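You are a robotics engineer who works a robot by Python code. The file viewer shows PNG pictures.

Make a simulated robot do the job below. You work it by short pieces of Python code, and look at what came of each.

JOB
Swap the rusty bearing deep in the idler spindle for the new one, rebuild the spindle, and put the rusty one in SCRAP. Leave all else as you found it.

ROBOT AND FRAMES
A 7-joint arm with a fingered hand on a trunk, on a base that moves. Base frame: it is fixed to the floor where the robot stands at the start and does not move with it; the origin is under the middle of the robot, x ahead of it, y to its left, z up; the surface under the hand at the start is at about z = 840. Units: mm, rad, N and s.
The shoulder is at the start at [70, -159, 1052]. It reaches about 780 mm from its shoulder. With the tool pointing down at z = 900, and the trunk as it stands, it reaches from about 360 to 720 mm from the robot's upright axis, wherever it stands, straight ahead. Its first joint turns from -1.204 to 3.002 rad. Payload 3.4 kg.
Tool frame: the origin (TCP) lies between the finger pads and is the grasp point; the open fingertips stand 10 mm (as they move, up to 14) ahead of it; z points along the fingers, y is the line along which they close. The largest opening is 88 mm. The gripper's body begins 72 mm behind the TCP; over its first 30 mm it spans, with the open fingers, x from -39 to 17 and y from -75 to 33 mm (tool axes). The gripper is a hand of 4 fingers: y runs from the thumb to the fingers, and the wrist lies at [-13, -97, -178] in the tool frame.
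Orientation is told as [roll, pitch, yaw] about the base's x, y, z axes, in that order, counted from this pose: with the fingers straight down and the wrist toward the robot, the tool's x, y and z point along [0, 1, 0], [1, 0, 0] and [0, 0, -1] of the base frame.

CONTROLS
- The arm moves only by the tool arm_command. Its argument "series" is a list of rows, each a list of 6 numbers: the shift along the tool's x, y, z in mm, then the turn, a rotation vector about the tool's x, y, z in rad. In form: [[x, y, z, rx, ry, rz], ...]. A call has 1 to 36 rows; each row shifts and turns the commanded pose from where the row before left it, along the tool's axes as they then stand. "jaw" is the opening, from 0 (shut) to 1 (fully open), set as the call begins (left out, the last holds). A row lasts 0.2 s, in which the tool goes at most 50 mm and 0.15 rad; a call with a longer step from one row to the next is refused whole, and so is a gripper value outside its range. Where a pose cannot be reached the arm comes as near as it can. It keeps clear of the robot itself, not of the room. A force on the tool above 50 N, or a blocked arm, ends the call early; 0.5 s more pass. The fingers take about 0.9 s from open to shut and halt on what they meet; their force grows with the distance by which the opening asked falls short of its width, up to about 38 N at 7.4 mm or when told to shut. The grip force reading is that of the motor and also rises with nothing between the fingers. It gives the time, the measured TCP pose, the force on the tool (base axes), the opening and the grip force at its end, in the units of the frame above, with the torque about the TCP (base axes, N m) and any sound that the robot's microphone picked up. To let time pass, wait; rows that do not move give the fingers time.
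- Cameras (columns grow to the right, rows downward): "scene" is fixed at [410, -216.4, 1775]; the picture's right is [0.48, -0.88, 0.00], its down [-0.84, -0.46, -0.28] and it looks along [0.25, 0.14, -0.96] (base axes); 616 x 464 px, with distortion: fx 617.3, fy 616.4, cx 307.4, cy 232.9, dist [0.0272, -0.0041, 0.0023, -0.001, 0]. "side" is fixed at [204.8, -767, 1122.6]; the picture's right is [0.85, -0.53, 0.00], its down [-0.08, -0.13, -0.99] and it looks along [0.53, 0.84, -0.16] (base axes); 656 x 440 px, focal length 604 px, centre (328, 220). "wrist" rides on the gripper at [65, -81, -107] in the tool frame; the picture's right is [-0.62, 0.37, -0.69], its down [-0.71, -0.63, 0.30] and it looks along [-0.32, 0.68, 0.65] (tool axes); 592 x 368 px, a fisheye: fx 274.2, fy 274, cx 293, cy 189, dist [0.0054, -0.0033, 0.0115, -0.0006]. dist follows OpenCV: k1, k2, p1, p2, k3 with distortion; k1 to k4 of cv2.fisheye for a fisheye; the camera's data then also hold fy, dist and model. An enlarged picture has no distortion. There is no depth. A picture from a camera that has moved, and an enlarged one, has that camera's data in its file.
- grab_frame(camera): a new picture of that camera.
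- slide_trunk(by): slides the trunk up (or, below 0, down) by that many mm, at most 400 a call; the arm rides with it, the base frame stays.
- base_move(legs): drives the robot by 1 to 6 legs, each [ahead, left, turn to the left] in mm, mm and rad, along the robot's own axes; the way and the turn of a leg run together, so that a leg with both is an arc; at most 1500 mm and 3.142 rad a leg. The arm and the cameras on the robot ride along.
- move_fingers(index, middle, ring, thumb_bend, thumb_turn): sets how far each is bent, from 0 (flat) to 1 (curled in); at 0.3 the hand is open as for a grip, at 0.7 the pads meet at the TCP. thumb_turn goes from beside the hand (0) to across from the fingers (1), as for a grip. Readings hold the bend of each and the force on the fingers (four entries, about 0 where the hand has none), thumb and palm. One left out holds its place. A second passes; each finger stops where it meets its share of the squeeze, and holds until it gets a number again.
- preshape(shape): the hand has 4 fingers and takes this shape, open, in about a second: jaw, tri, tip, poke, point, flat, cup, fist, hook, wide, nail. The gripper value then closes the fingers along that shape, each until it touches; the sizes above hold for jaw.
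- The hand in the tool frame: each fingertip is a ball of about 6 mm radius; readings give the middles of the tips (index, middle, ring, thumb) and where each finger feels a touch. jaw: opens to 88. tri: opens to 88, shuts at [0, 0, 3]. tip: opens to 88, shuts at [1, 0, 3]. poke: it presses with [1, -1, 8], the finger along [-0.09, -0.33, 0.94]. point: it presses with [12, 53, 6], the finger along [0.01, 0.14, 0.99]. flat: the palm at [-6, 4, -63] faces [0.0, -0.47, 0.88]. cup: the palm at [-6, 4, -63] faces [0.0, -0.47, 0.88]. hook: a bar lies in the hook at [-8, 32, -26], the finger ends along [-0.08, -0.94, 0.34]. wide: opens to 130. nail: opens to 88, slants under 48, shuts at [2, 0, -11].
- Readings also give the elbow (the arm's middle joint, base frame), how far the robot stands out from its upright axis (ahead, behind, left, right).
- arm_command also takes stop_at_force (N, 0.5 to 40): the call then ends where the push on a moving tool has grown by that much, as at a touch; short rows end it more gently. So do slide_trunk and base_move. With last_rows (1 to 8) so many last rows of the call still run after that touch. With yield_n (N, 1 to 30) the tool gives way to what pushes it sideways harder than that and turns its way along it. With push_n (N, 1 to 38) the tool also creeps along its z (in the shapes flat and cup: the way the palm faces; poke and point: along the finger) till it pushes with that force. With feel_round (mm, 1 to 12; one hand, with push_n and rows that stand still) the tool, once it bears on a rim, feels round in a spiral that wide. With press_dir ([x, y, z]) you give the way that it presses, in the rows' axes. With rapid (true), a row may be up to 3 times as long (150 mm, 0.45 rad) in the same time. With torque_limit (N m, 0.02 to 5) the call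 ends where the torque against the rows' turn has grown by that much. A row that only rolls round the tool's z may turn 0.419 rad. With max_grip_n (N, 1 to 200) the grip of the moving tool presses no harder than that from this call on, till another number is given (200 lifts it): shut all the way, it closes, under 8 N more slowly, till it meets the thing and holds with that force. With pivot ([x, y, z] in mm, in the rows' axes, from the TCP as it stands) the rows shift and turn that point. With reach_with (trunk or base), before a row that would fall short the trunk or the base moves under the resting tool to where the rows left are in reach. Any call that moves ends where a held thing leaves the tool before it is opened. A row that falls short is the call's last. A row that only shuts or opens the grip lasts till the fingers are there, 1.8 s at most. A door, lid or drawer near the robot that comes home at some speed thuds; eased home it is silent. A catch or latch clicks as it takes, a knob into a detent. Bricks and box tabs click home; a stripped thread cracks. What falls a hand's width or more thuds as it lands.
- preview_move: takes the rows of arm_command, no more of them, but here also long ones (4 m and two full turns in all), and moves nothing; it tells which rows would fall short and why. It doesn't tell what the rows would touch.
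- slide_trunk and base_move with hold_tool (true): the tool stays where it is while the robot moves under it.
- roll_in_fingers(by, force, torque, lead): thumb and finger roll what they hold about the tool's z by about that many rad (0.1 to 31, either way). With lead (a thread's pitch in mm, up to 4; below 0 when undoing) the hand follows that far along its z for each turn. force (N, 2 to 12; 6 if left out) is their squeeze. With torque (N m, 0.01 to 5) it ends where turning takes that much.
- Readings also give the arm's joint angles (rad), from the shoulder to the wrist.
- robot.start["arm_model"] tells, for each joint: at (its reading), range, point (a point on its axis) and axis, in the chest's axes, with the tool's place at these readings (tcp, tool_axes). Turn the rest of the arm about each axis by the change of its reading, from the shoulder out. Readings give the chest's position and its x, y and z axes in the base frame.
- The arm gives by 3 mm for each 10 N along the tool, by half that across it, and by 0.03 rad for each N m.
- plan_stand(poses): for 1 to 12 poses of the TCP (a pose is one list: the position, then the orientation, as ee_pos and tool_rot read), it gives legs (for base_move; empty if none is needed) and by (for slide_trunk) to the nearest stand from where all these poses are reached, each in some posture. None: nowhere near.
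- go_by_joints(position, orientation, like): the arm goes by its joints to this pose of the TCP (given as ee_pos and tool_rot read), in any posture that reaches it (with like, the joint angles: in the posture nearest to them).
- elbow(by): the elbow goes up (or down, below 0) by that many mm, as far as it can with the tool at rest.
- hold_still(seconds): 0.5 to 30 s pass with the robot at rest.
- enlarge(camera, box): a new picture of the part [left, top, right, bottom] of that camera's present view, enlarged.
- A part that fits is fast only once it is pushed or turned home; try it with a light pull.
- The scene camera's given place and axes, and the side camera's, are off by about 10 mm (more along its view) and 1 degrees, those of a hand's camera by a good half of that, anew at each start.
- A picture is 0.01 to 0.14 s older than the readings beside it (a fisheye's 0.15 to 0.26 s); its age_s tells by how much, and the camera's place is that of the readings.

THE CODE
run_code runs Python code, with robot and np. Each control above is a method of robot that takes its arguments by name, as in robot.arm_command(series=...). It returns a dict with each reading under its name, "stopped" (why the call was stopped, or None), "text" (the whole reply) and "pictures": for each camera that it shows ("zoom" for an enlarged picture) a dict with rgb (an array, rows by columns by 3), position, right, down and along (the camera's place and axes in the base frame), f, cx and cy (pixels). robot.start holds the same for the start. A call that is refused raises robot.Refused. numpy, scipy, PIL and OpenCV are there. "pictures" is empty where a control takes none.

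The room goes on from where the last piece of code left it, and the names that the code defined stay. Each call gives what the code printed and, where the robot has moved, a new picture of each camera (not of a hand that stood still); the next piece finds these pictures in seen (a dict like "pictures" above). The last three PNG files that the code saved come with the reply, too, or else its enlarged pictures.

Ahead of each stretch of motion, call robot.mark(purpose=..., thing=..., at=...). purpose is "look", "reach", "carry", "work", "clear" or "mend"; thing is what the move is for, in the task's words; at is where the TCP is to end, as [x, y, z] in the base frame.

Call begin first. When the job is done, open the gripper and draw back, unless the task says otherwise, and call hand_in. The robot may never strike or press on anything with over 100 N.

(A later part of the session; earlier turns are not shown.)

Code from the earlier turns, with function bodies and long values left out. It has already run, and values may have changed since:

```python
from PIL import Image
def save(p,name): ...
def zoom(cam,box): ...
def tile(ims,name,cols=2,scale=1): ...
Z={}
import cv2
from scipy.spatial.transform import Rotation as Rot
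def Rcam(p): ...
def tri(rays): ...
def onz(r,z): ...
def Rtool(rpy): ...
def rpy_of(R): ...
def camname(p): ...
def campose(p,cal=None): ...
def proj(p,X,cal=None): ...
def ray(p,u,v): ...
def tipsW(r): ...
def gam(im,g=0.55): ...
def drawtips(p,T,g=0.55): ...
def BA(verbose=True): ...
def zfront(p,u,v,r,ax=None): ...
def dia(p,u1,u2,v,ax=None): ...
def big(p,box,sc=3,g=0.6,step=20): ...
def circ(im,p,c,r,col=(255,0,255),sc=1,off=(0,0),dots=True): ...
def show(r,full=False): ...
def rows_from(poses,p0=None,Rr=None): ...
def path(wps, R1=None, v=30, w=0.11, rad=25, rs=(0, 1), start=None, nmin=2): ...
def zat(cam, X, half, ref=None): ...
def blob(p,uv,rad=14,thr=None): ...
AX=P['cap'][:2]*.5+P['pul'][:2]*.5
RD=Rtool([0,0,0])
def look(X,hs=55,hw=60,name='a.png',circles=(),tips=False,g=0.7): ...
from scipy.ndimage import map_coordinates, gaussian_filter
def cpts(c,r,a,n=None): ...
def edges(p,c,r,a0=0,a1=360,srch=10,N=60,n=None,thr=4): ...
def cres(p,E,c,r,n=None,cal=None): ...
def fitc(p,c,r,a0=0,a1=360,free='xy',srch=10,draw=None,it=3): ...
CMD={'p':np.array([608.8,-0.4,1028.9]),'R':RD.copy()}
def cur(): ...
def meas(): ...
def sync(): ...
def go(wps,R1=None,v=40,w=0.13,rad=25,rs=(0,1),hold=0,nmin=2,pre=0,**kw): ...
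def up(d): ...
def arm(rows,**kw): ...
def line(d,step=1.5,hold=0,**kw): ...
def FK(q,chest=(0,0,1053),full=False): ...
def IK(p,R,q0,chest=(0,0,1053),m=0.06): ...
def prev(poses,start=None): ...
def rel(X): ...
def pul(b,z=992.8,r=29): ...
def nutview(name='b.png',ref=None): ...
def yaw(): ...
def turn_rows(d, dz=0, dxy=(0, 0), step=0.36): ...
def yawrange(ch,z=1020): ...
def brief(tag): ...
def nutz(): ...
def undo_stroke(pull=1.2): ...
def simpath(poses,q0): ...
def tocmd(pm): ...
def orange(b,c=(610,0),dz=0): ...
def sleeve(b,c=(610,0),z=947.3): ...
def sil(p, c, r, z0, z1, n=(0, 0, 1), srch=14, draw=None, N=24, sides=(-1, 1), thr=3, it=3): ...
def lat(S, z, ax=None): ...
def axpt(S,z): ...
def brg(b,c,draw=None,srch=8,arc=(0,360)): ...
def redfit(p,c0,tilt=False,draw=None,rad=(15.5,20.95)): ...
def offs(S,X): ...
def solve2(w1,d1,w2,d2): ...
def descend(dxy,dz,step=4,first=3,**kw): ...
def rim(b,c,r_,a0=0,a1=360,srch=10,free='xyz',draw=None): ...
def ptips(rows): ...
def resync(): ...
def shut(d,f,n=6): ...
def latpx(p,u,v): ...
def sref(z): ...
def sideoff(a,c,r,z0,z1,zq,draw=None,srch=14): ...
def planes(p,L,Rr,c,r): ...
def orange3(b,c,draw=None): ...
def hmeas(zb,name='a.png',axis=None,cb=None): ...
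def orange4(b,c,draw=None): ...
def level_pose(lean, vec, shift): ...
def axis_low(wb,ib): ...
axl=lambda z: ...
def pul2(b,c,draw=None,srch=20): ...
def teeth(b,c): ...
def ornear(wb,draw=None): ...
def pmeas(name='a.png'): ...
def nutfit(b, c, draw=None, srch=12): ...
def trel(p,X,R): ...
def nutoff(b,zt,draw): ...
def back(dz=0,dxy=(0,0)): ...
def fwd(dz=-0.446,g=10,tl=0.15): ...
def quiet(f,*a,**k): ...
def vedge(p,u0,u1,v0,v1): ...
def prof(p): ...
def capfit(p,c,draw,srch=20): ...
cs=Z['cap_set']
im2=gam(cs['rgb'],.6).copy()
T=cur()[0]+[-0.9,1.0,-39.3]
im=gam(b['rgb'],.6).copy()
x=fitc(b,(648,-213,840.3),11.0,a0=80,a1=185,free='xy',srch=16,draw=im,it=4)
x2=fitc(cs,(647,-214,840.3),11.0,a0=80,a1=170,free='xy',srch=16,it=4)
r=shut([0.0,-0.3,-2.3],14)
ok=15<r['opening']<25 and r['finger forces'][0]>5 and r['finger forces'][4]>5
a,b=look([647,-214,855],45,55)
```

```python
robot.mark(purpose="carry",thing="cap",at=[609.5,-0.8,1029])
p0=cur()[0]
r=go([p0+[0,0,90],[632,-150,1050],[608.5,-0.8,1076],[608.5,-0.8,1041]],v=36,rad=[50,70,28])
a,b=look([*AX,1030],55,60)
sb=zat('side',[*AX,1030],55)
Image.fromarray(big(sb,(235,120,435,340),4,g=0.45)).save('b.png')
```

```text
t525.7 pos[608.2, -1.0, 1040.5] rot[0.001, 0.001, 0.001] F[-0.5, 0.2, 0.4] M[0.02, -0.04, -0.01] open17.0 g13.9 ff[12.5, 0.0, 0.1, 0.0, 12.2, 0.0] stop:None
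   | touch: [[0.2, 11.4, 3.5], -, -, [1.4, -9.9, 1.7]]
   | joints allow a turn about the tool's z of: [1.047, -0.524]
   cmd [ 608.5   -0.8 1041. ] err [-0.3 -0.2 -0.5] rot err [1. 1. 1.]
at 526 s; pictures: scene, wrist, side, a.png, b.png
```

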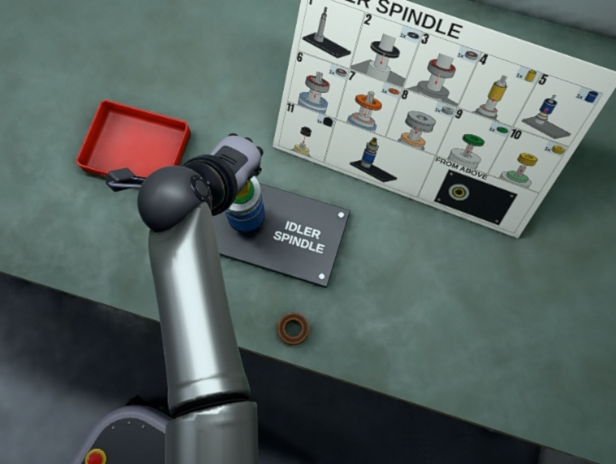

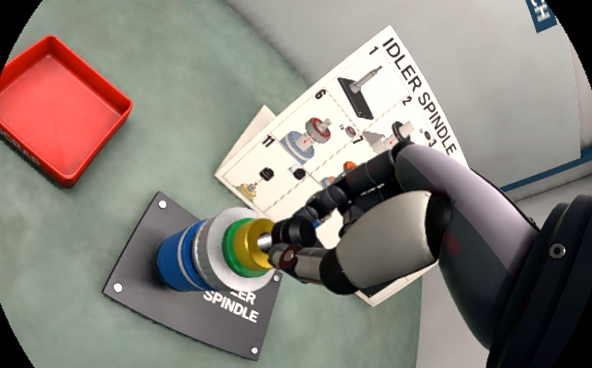

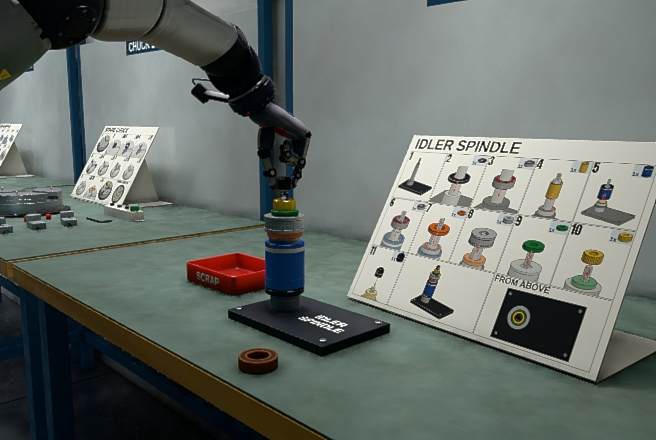

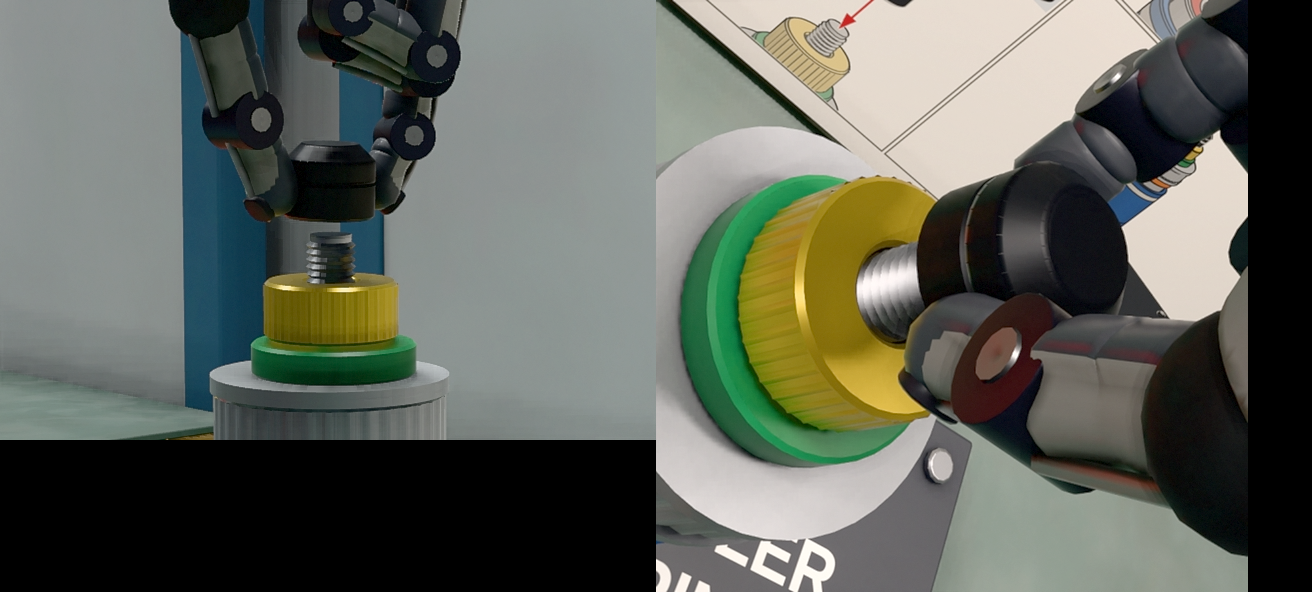

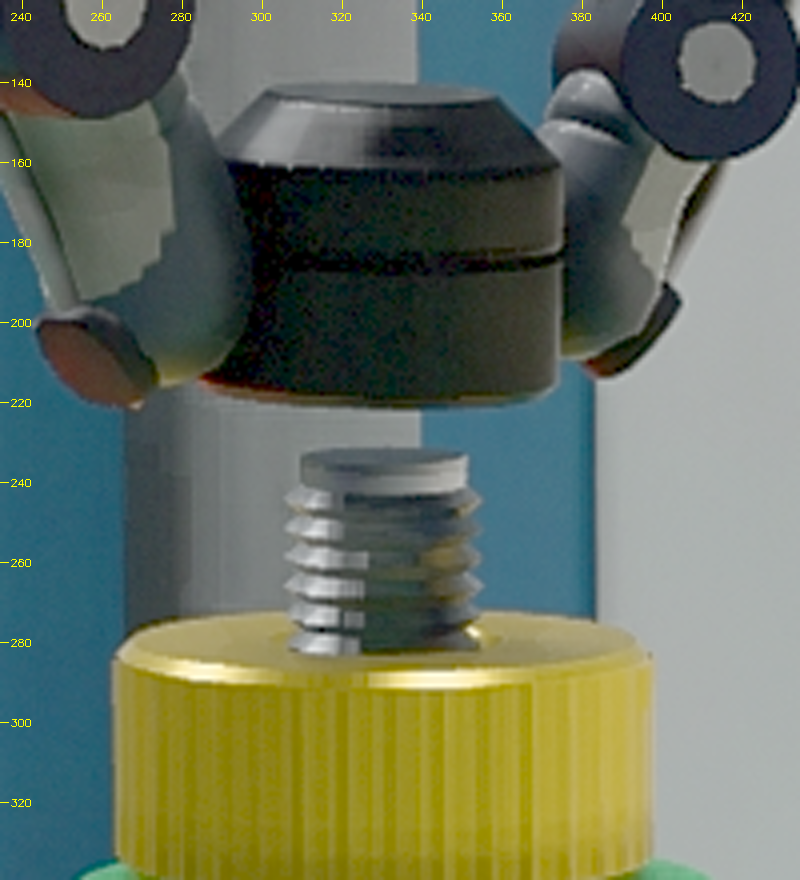

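```python
im=gam(b['rgb'],.5).copy()
xn=fitc(b,[610,-0.7,1014.6],15.7,a0=50,a1=250,free='xy',srch=14,draw=im,it=4)
o=campose(b)[0];v=xn[0][:3]-o;v[2]=0;v/=np.linalg.norm(v);wv=np.cross(v,[0,0,1]);print(xn,v,wv)
xb=fitc(b,[609,-0.7,1030.5],11,a0=60,a1=160,free='xy',srch=16,draw=im,it=4);print(xb,(xb[0][:3]-xn[0][:3])@wv,(xb[0][:3]-xn[0][:3])@v)
xt=fitc(b,[610,-0.7,1048],7,a0=-110,a1=30,free='xy',srch=16,draw=im,it=4);print(xt,(xt[0][:3]-xn[0][:3])@wv,(xt[0][:3]-xn[0][:3])@v)
# silhouette of the cap's upper side: tangent distance
def tang(p,u,v_):
    o,d=ray(p,u,v_);dh=d[:2]/np.linalg.norm(d[:2]);n=np.array([dh[1],-dh[0]]);s=(xn[0][:2]-o[:2])@dh/np.linalg.norm(d[:2]);return round(float((o[:2]-xn[0][:2])@n),2),round(float(o[2]+s*d[2]),1)
g=gaussian_filter(b['rgb'].astype(float).mean(2),1)
for u in range(285,365,8):
    col=g[150:215,u];i=np.argmin(np.diff(col));vv=150+i+.5;print(u,vv,tang(b,u,vv),round(np.diff(col)[i],1));cv2.circle(im,(u,int(vv)),1,(0,255,0),-1)
for zc in (1030.5,1044): circ(im,b,[*xn[0][:2],zc],11)
Image.fromarray(im[100:450,150:560]).resize((1230,1050)).save('a.png')
```

```text
(array([ 610.82,   -1.8 , 1014.6 ,   15.7 ]), 0.58, 51) [ 0.79 -0.61  0.  ] [-0.61 -0.79  0.  ]
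(array([ 610.69,   -2.15, 1030.5 ,   11.  ]), 0.23, 57) 0.35652294360931697 0.1036057138805173
(array([ 610.66,   -2.32, 1048.  ,    7.  ]), 0.38, 58) 0.5139151569397936 0.19017571977540848
285 196.5 (-10.29, 1027.5) -43.3
293 191.5 (-10.56, 1029.2) -44.1
301 188.5 (-10.59, 1030.7) -47.7
309 185.5 (-10.62, 1032.2) -49.0
317 182.5 (-10.65, 1033.7) -44.2
325 180.5 (-10.57, 1035.2) -48.5
333 177.5 (-10.6, 1036.6) -56.3
341 174.5 (-10.63, 1038.1) -51.2
349 172.5 (-10.55, 1039.4) -45.9
357 169.5 (-10.58, 1040.8) -27.4
at 526 s; pictures: a.png
```

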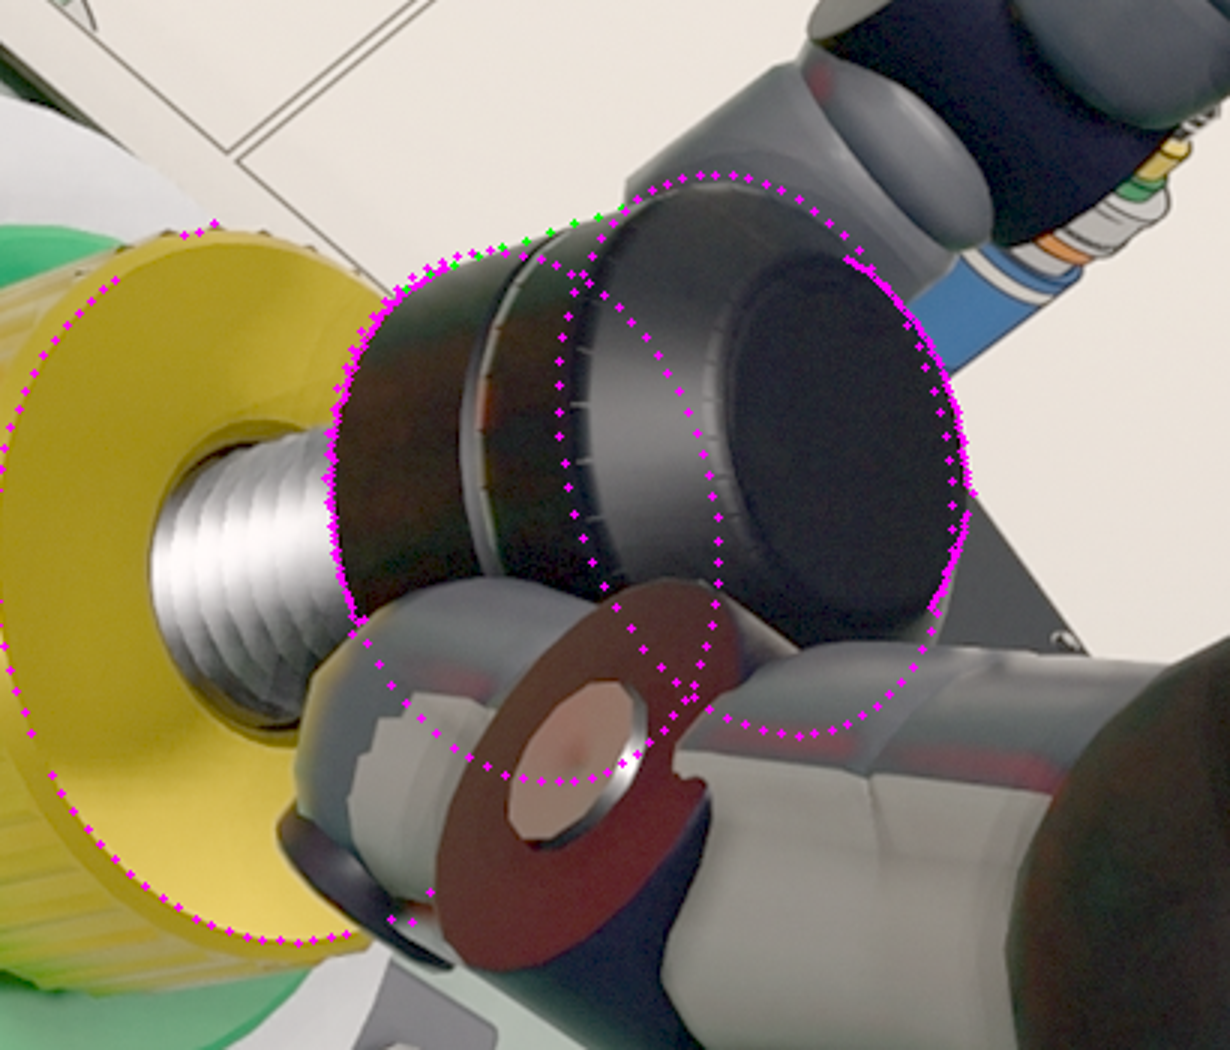

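```python
robot.mark(purpose="work",thing="cap (press home)",at=[608.7,-0.8,1028])
p0,R0=cur()
Rc=Rot.from_rotvec(-0.022*np.array([0.47,0.88,0])).as_matrix()@R0
poses=[(p0+[0.3,0.1,-1.0],Rc)]+[(p0+[0.3,0.1,-z],Rc) for z in np.arange(2.3,17.5,1.25)]
r=arm(rows_from(poses),stop_at_force=13)
print(r['text'])
n=zoom('side',[235,178,345,252])
tile([big(Z['s_top'],(200,30,400,220),3,g=.45),big(n,(200,30,400,220),3,g=.45)],'a.png')
```

```text
t528.6 pos[609.4, -0.7, 1029.1] rot[-0.008, -0.024, 0.0] F[-0.8, 1.8, 6.4] M[0.01, 0.03, 0.03] open17.4 g14.4 ff[12.5, 0.0, 0.1, 0.0, 13.5, 0.0] stop:None
   | touch: [[0.5, 11.0, 3.6], -, -, [0.2, -10.3, 2.4]]
   | joints allow a turn about the tool's z of: [1.222, -0.524]
   cmd [ 608.8   -0.7 1023.7] err [0.6 0.  5.4] rot err [ 2.3 -4.6 -0. ]
time: 528.6
ee_pos: [609.4, -0.7, 1029.1]
tool_rot: [-0.008, -0.024, 0.0]
contact_force: [-0.8, 1.8, 6.4]
moment: [0.01, 0.03, 0.03]
opening: 17.4
grasp_force: 14.4
shape: tip
bend: [0.62, 1.0, 1.0, 0.63, 1.0]
finger forces: [12.5, 0.0, 0.1, 0.0, 13.5, 0.0]
fingertips: [[-0.3, 14.2, 2.8], [-7.4, -1.4, -49.1], [-21.3, -4.0, -55.1], [0.0, -13.9, 1.6]]
touch: [[0.5, 11.0, 3.6], -, -, [0.2, -10.3, 2.4]]
joint angles: [2.334, 0.223, 0.888, 1.323, 1.859, 0.969, -2.168]
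elbow: [281.5, -199.9, 1234.5]
joints allow a turn about the tool's z of: [1.222, -0.524]
trunk travel left (down, up): [-676.0, 164.0]
robot x, y, heading: [-0.2, 0.2, 0.002]
stands out: [645.0, 225.0, 227.0, 275.0]
chest position: [0.8, -1.3, 1051.7]
chest axes: [[1.0, 0.0, 0.0], [0.0, 1.0, 0.0004], [0.0, -0.0004, 1.0]]
at 529 s; pictures: scene, wrist, side, a.png
```

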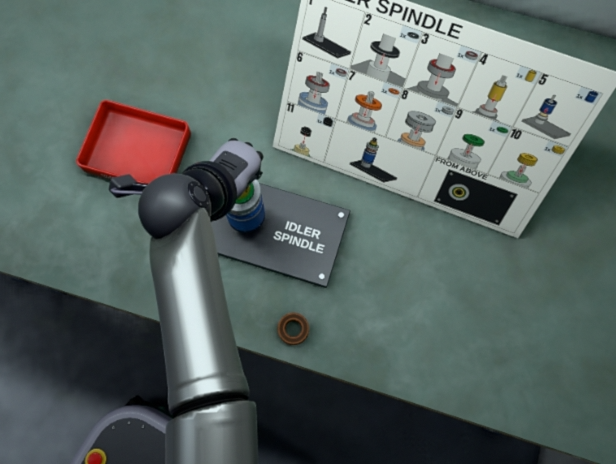

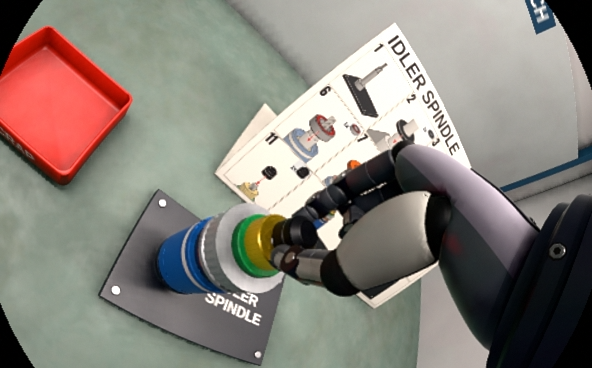

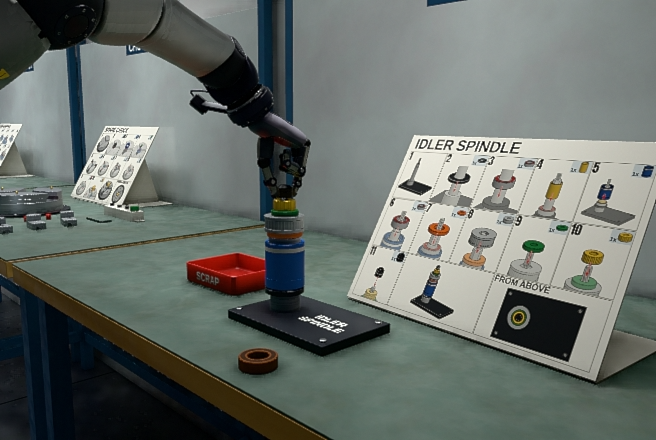

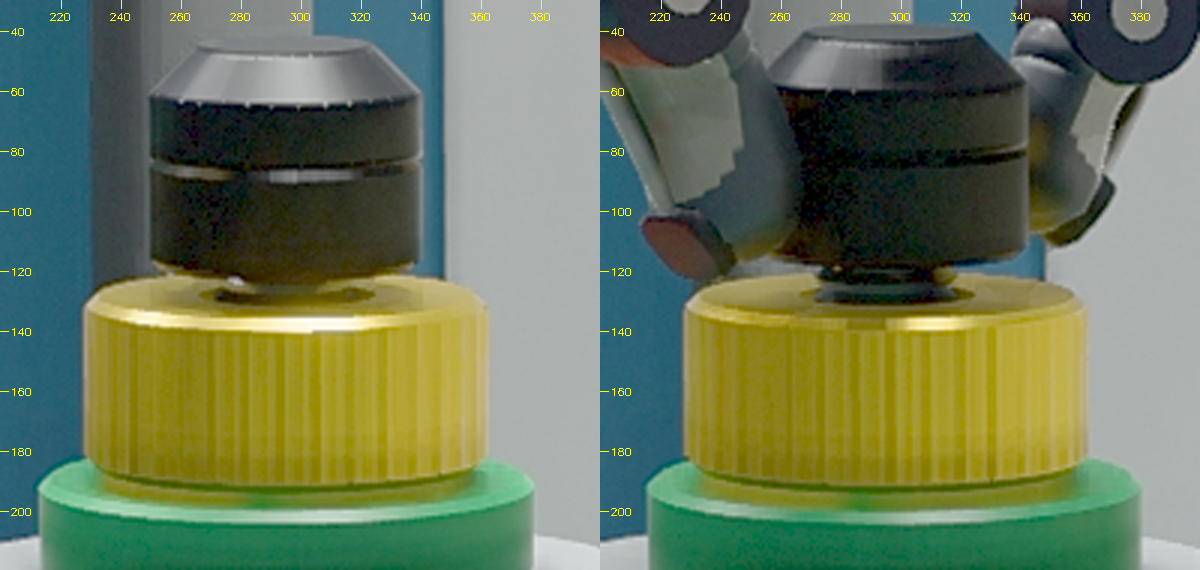

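```python
r=descend([-0.3,0.4],7,step=1.0,first=2,stop_at_force=9,max_grip_n=18)
print([l for l in r['text'].split('\n') if 'heard' in l or 'sound' in l or 'click' in l])
n=zoom('side',[235,178,345,252])
tile([big(Z['s_top'],(200,30,400,220),3,g=.45),big(n,(200,30,400,220),3,g=.45)],'a.png')
```

```text
t530.4 pos[608.1, -0.1, 1025.8] rot[-0.006, -0.03, -0.003] F[1.7, 0.3, 12.8] M[0.01, 0.0, 0.04] open17.9 g18.4 ff[20.0, 0.0, 0.0, 0.0, 18.7, 0.1] stop:None
   | touch: [[0.4, 11.6, 3.4], -, -, [-0.4, -10.3, 1.9]]
   | joints allow a turn about the tool's z of: [1.222, -0.524]
   | heard: snap
   cmd [ 608.5   -0.3 1016.7] err [-0.4  0.2  9.1] rot err [  4.3 -10.6  -3. ]
['heard: snap']
at 530 s; pictures: scene, wrist, side, a.png
```

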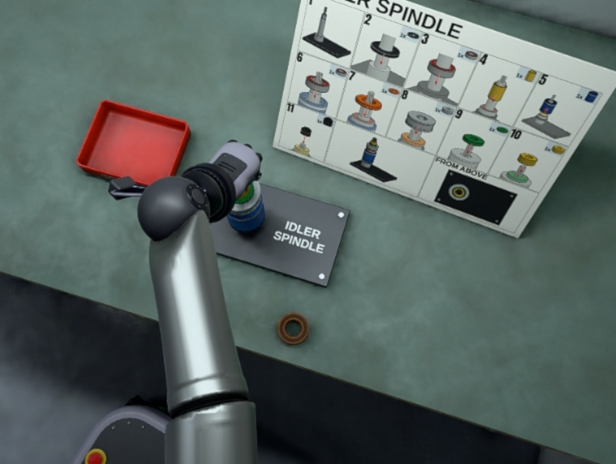

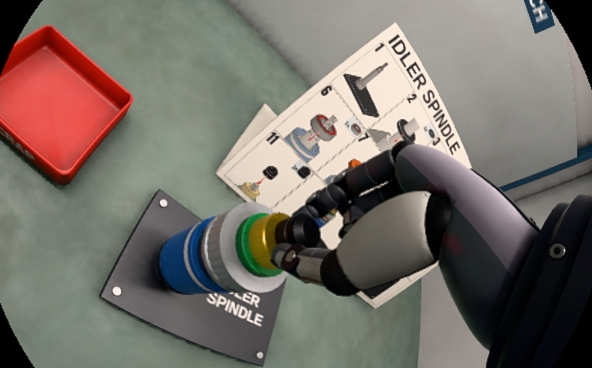

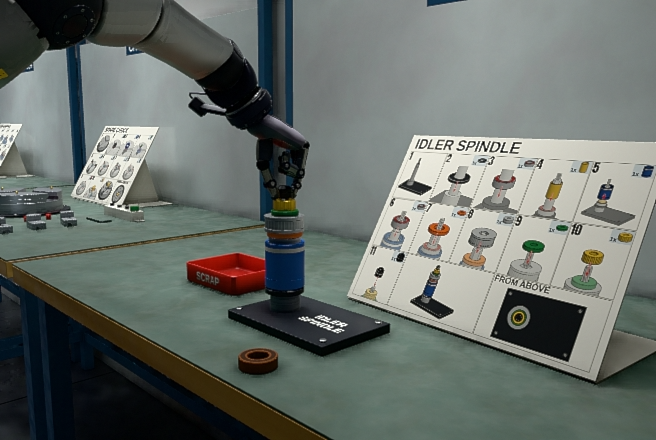

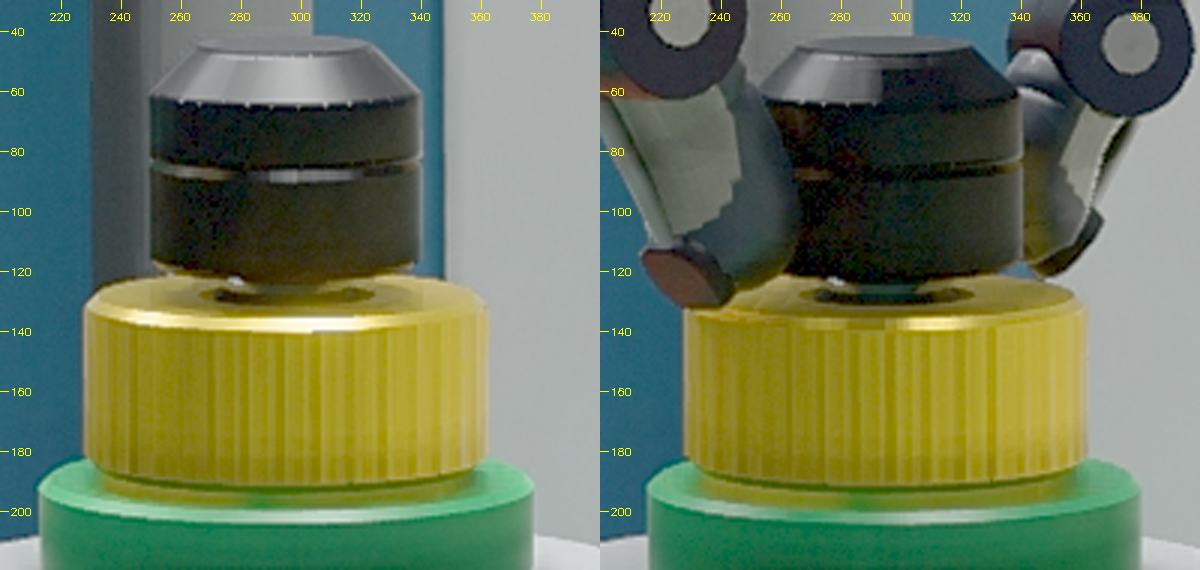

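```python
robot.mark(purpose="work",thing="cap (light pull to check)",at=[608.3,-0.3,1028])
r=line([0,0,11.6],step=2.0,hold=3)
n=zoom('side',[235,178,345,252])
tile([big(Z['s_top'],(200,30,400,220),3,g=.45),big(n,(200,30,400,220),3,g=.45)],'a.png')
```

```text
t532.3 pos[607.3, -0.8, 1028.4] rot[-0.01, -0.02, 0.003] F[-1.3, 2.2, -2.8] M[0.02, -0.02, 0.03] open17.2 g17.8 ff[16.8, 0.0, 0.0, 0.1, 17.5, 0.0] stop:None
   | mean force: [-0.94, 2.14, -2.17]
   | touch: [[0.0, 11.4, 1.7], -, -, [1.0, -9.8, 1.2]]
   | joints allow a turn about the tool's z of: [1.222, -0.524]
   cmd [ 608.5   -0.3 1028.3] err [-1.2 -0.5  0.1] rot err [ 0.3 -0.6  2.9]
at 532 s; pictures: scene, wrist, side, a.png
```

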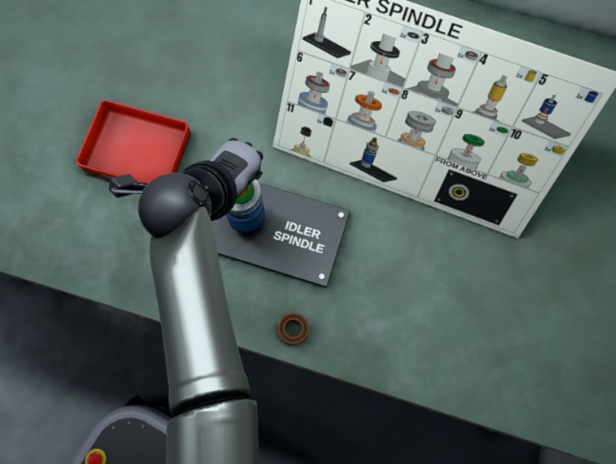

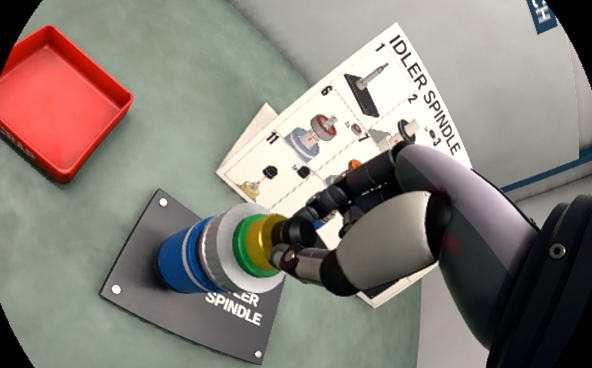

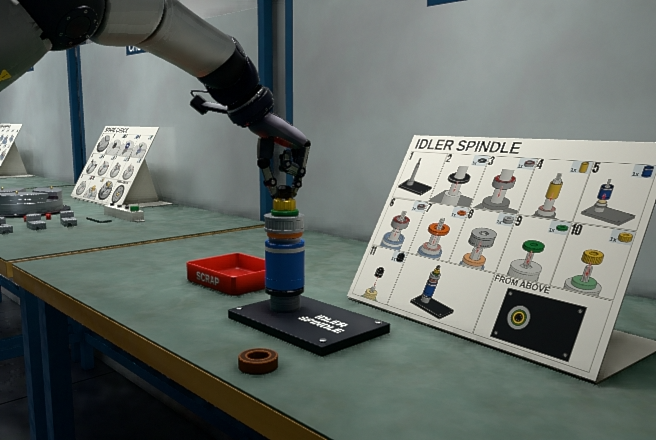

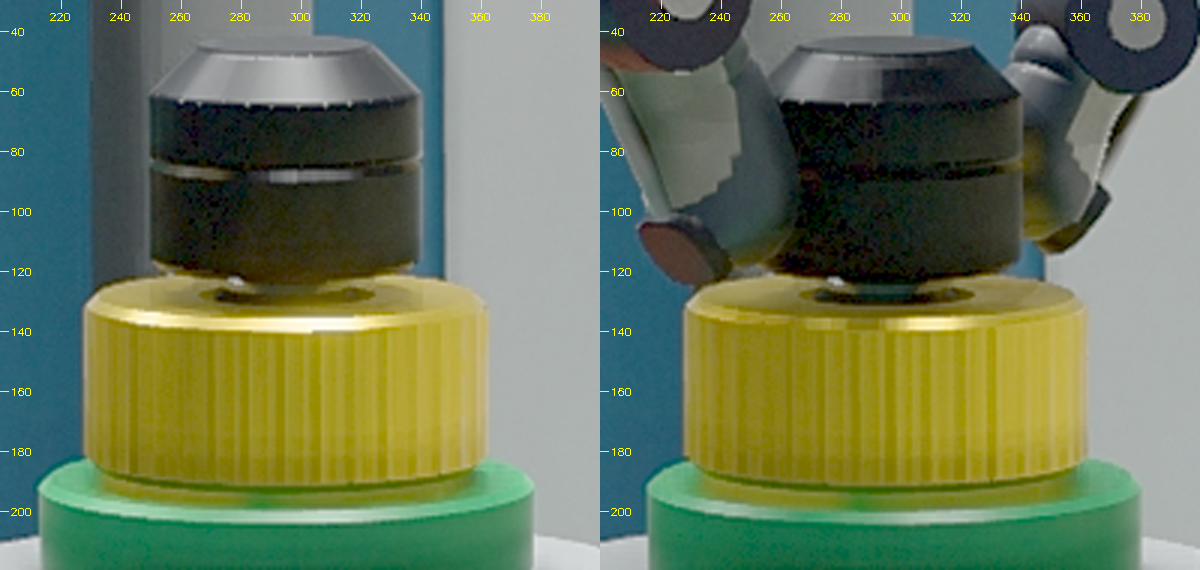

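```python
c=zat('scene',[497,-145,850],40);ic=c['rgb'].copy()
x=fitc(c,(496,-145,855),23.5,free='xyr',srch=20,draw=ic,it=4);print('rusty',x)
t=zat('scene',[627,221,860],85);it=t['rgb'].copy()
for q in [(667,304),(700,165),(587,136),(554,280),(627,221)]:
    u,v=proj(t,np.array([*q,875.]));cv2.circle(it,(int(u),int(v)),3,(0,255,0),-1)
s=zat('side',[497,-145,850],55);ts=zat('side',[627,221,860],60)
tile([ic,it,gam(s['rgb'],.7),gam(ts['rgb'],.7)],'a.png')
p0,R0=cur()
RG=Rtool([0,0,-0.1]);RT=Rtool([0,0,0.35])
poses=[(p0+[0,0,45],R0),(np.array([520,-110,1040.]),RG),(np.array([498,-145,900.]),RG),(np.array([498,-145,852.]),RG),(np.array([490,-135,930.]),RG),(np.array([470,0,950.]),Rtool([0,0,0.1])),(np.array([520,170,950.]),Rtool([0,0,0.3])),(np.array([627,221,930.]),RT),(np.array([627,221,854.]),RT)]
print(robot.preview_move(series=rows_from(poses))['text'])
```

```text
rusty (array([ 493.92, -145.16,  855.  ,   23.43]), 0.22, 60)
would fall short: row 8, 9 (row 8: joint 2 at its end (1 is at the shoulder); short by 9.0 mm and 0.0 rad; no clear posture reaches the last pose from here; it does with the base 100.0 mm ahead and 0.0 to the left; it does with the tool turned by [0.471, -0.227, 0.017] rad about the base axes; with reach_with the robot looks for a place from which the rows are in reach)
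fingertips at the last pose, as now bent (base frame): [[641.0, 225.0, 852.0], [627.0, 213.0, 904.0], [630.0, 199.0, 910.0], [614.0, 217.0, 852.0]]
at 532 s; pictures: scene, wrist, side, a.png
```

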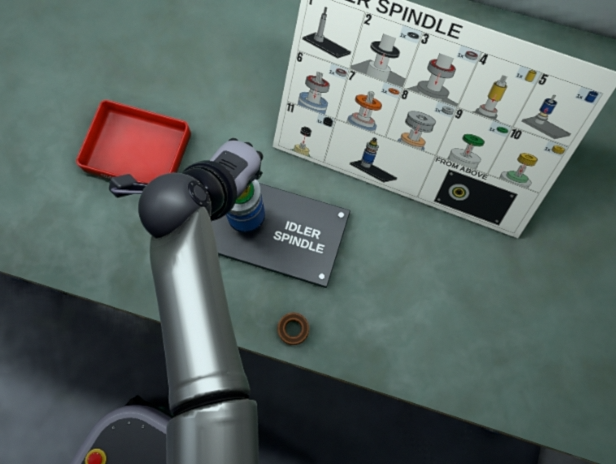

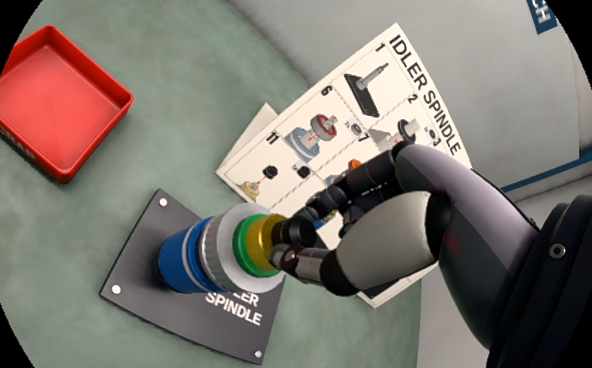

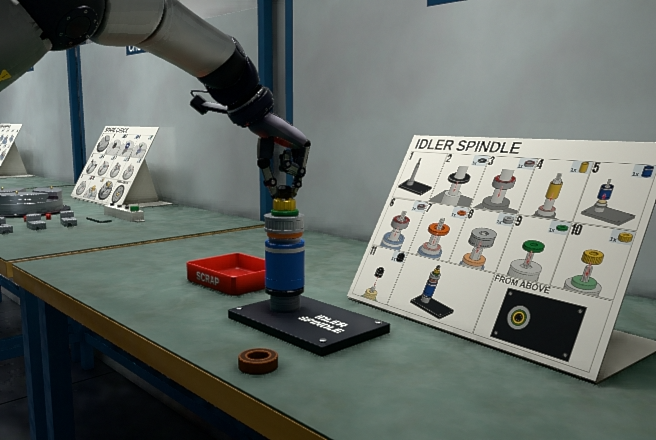

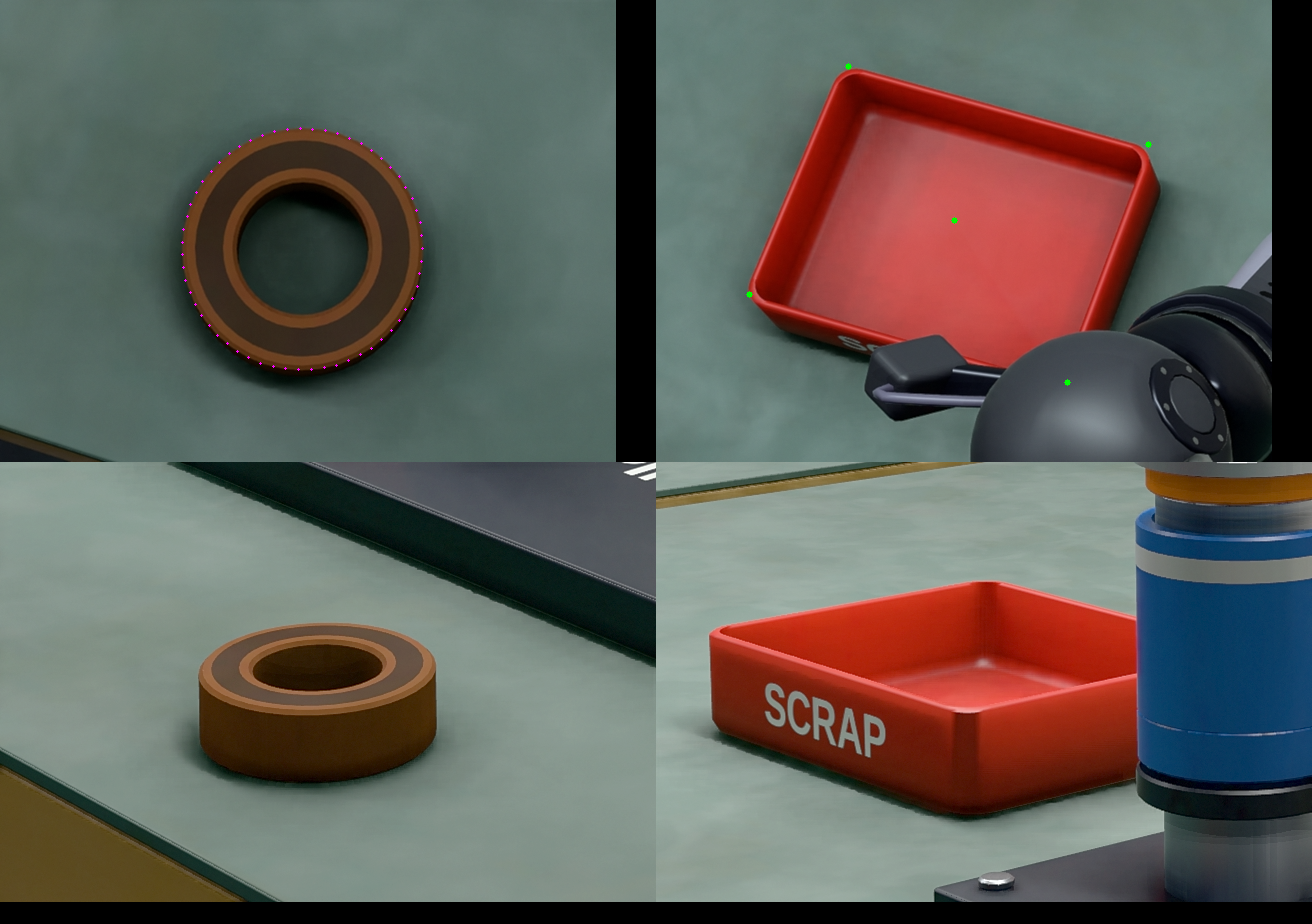

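```python
def pv(T,yT,yG=-0.1):
    RG=Rtool([0,0,yG]);RT=Rtool([0,0,yT])
    poses=[(p0+[0,0,45],R0),(np.array([520,-110,1040.]),RG),(np.array([497,-145,900.]),RG),(np.array([497,-145,852.]),RG),(np.array([490,-135,930.]),RG),(np.array([470,0,950.]),Rtool([0,0,yG*.6+yT*.4])),(np.array([520,170,950.]),Rtool([0,0,yG*.15+yT*.85])),(np.array([*T,930.]),RT),(np.array([*T,854.]),RT)]
    return robot.preview_move(series=rows_from(poses))['text'].split('\n')[0][:150]
for T in [(627,221),(626,200)]:
    for yT in [-0.7,-0.3,0.0,0.25,0.6,0.9,1.2]:
        print(T,yT,pv(T,yT))
```

```text
(627, 221) -0.7 would fall short: row 8, 9 (row 8: the arm would meet the robot's body; short by 100.0 mm and 0.07 rad; no clear posture reaches the last pose from he
(627, 221) -0.3 would fall short: row 8, 9 (row 8: joint 2 at its end (1 is at the shoulder); short by 49.0 mm and 0.017 rad; no clear posture reaches the last pose f
(627, 221) 0.0 would fall short: row 8, 9 (row 8: the arm would meet the robot's body; short by 40.0 mm and 0.0 rad; no clear posture reaches the last pose from here
(627, 221) 0.25 would fall short: row 8, 9 (row 8: the arm would meet the robot's body; short by 16.0 mm and 0.0 rad; no clear posture reaches the last pose from here
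(627, 221) 0.6 would fall short: row 8 (row 8: joint 2 at its end (1 is at the shoulder); short by 4.0 mm and 0.0 rad; another posture of the arm reaches the last po
(627, 221) 0.9 would fall short: row 8, 9 (row 8: joint 7 at its end (1 is at the shoulder); short by 40.0 mm and 0.052 rad; no clear posture reaches the last pose f
(627, 221) 1.2 would fall short: row 8, 9 (row 8: joint 7 at its end (1 is at the shoulder); short by 100.0 mm and 0.157 rad; no clear posture reaches the last pose 
(626, 200) -0.7 would fall short: row 8, 9 (row 8: joint 2 at its end (1 is at the shoulder); short by 87.0 mm and 0.07 rad; no clear posture reaches the last pose fr
(626, 200) -0.3 would fall short: row 8, 9 (row 8: joint 2 at its end (1 is at the shoulder); short by 39.0 mm and 0.017 rad; no clear posture reaches the last pose f
(626, 200) 0.0 would fall short: row 8, 9 (row 8: the arm would meet the robot's body; short by 20.0 mm and 0.0 rad; no clear posture reaches the last pose from here
(626, 200) 0.25 every row is in reach
(626, 200) 0.6 every row is in reach
(626, 200) 0.9 would fall short: row 8, 9 (row 8: joint 7 at its end (1 is at the shoulder); short by 35.0 mm and 0.052 rad; another posture of the arm reaches the l
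(626, 200) 1.2 would fall short: row 8, 9 (row 8: joint 7 at its end (1 is at the shoulder); short by 93.0 mm and 0.157 rad; no clear posture reaches the last pose f
at 532 s; pictures: scene, wrist, side
```

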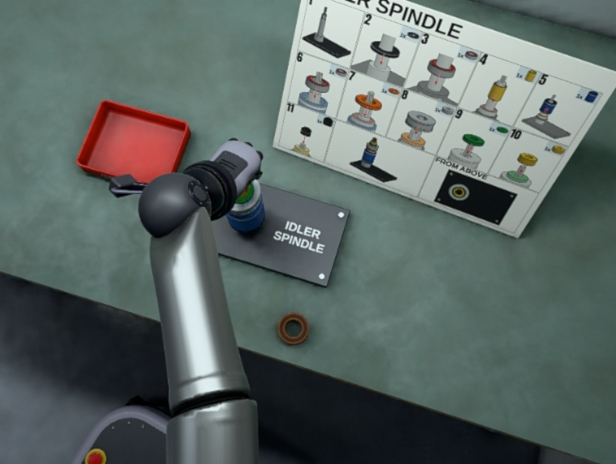

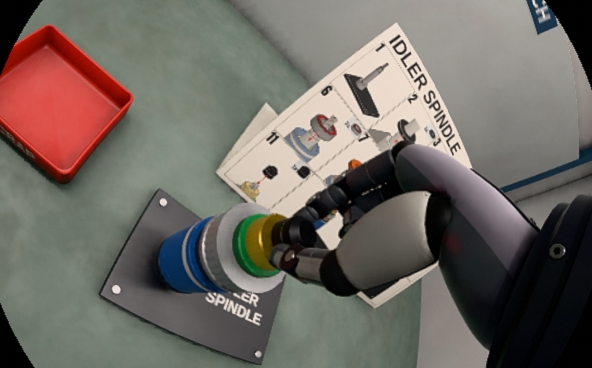

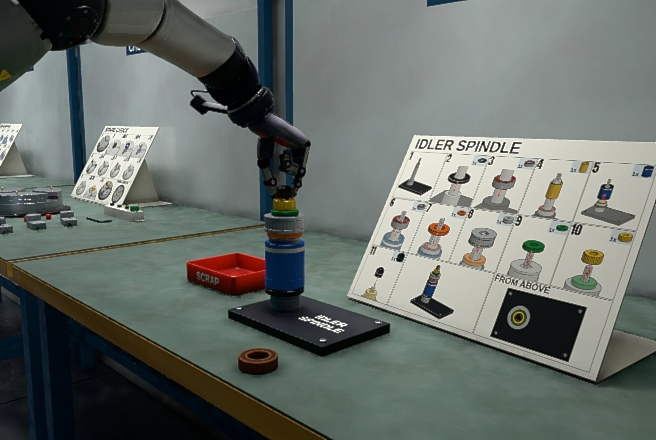

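```python
robot.mark(purpose="clear",thing="cap",at=[608,-1,1065])
r=arm([[0]*6],jaw=0.45)
robot.mark(purpose="reach",thing="rusty bearing",at=[497,-145.5,851.5])
p0=cur()[0];RG=Rtool([0,0,0.0])
r=go([p0+[0,0,52],[530,-110,1060],[496.5,-145.5,960],[496.5,-145.5,890]],R1=RG,v=40,rad=[22,60,45],rs=(0.1,0.8),jaw=0.76)
a,b=look([497,-145,855],60,70)
im=b['rgb'].copy();x=fitc(b,(497,-145.5,855),23.3,a0=-150,a1=40,free='xy',srch=16,draw=im,it=4);print(x,trel(b,x[0][:3],meas()[1]))
x2=fitc(b,x[0][:3],12.7,free='xyr',srch=10,draw=im,it=3);print(x2)
tile([gam(a['rgb'],.7),im],'a.png')
```

```text
t533.9 pos[609.2, -2.1, 1029.5] rot[-0.009, -0.02, 0.001] F[0.8, 0.8, 0.0] M[0.01, 0.03, -0.02] open40.0 g0.0 ff[0.0, 0.1, 0.0, 0.0, 0.0, 0.0] stop:None
   | mean force: [-0.21, 0.88, -0.8]
   | joints allow a turn about the tool's z of: [1.222, -0.524]
   cmd [ 608.5   -0.3 1028.3] err [ 0.7 -1.8  1.2] rot err [ -9.  -20.    0.9]
t536.8 pos[496.1, -146.1, 891.4] rot[-0.009, -0.02, 0.001] F[-1.0, 0.3, -0.7] M[0.01, 0.0, -0.02] open65.1 g0.0 ff[0.1, 0.0, 0.0, 0.0, 0.0, 0.1] stop:None
   | joints allow a turn about the tool's z of: [5.934, -0.349]
   cmd [ 496.5 -145.5  890. ] err [-0.4 -0.6  1.4] rot err [ -9.  -20.    0.9]
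(array([ 495.48, -145.65,  855.  ,   23.3 ]), 0.28, 59) [ 2.45 -6.21 38.09]
(array([ 495.7 , -145.92,  855.  ,   12.63]), 0.14, 60)
at 537 s; pictures: scene, wrist, side, a.png
```

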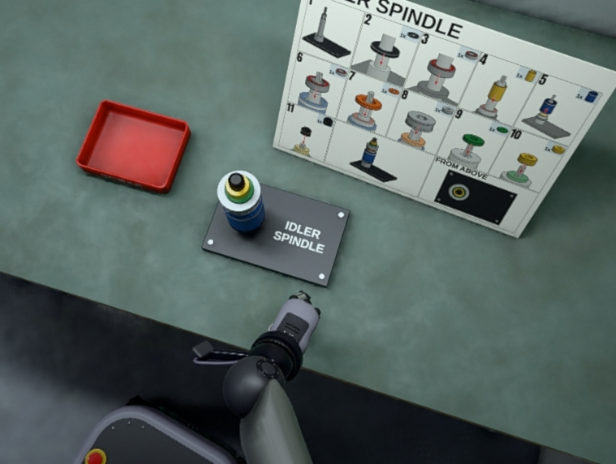

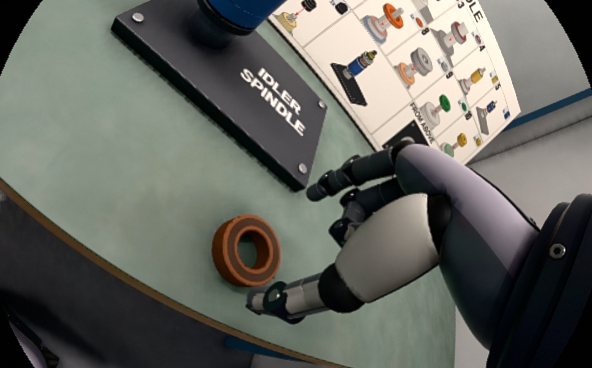

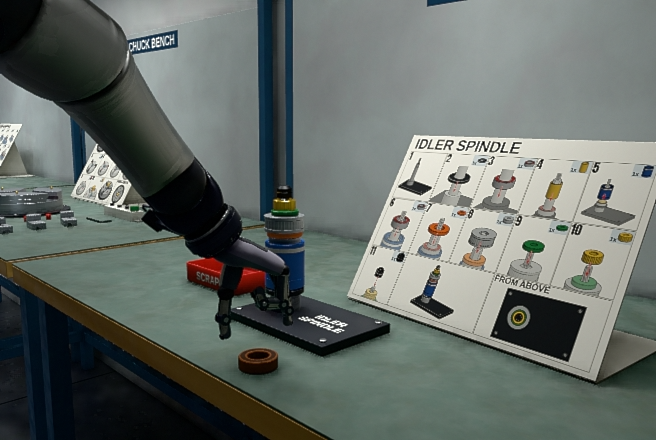

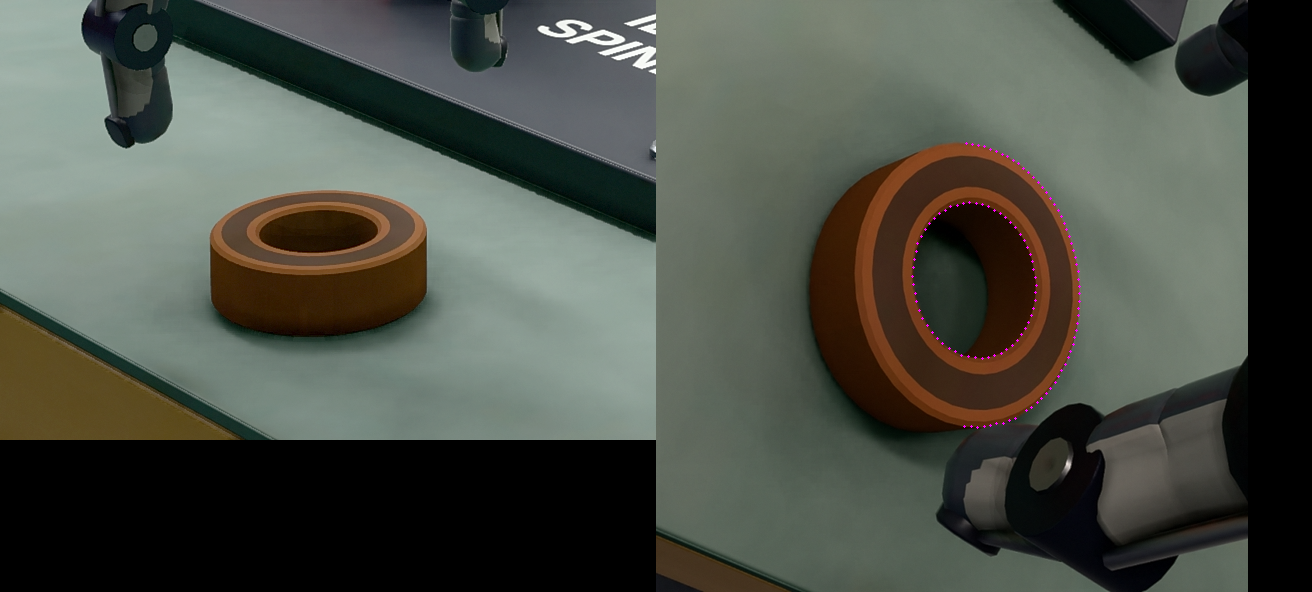

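```python
R0=np.array([[0,1,0],[1,0,0],[0,0,-1.]])
assert np.allclose(Rtool([0,0,0]),RD)
print('rot err',Rot.from_matrix(meas()[1]@CMD['R'].T).as_rotvec(), trel(b,x[0][:3],meas()[1]))
tcp=np.array(b['position'])-meas()[1]@[65,-81,-107];print(tcp)
T=cur()[0]+np.array([495.6-tcp[0],-145.8-tcp[1],0]);T[2]=851.6;print(T)
r=go([T+[0,0,16],T],R1=RD,v=12,rad=8,rs=(0,0.6))
a,b=look([497,-145,855],60,70)
im=b['rgb'].copy();x=fitc(b,(495.6,-145.8,855),23.3,a0=-130,a1=30,free='xy',srch=16,draw=im,it=4);print(x,trel(b,x[0][:3],meas()[1]))
tile([gam(a['rgb'],.7),im],'a.png')
```

```text
rot err [ 0. -0.  0.] [ 0.96 -3.42 35.96]
[ 498.18 -146.28  891.03]
[ 493.92 -145.02  851.6 ]
t538.9 pos[495.0, -145.1, 851.8] rot[0.003, -0.002, 0.0] F[-0.8, -0.7, -0.2] M[0.01, -0.01, -0.03] open65.1 g0.0 ff[0.0, 0.0, 0.0, 0.1, 0.0, 0.0] stop:None
   | joints allow a turn about the tool's z of: [5.934, -0.349]
   cmd [ 493.92 -145.02  851.6 ] err [ 1.08 -0.08  0.2 ] rot err [ 3. -2.  0.]
(array([ 493.87, -145.92,  855.  ,   23.3 ]), 0.29, 53) [-0.53 -1.33 -4.94]
at 539 s; pictures: scene, wrist, side, a.png
```

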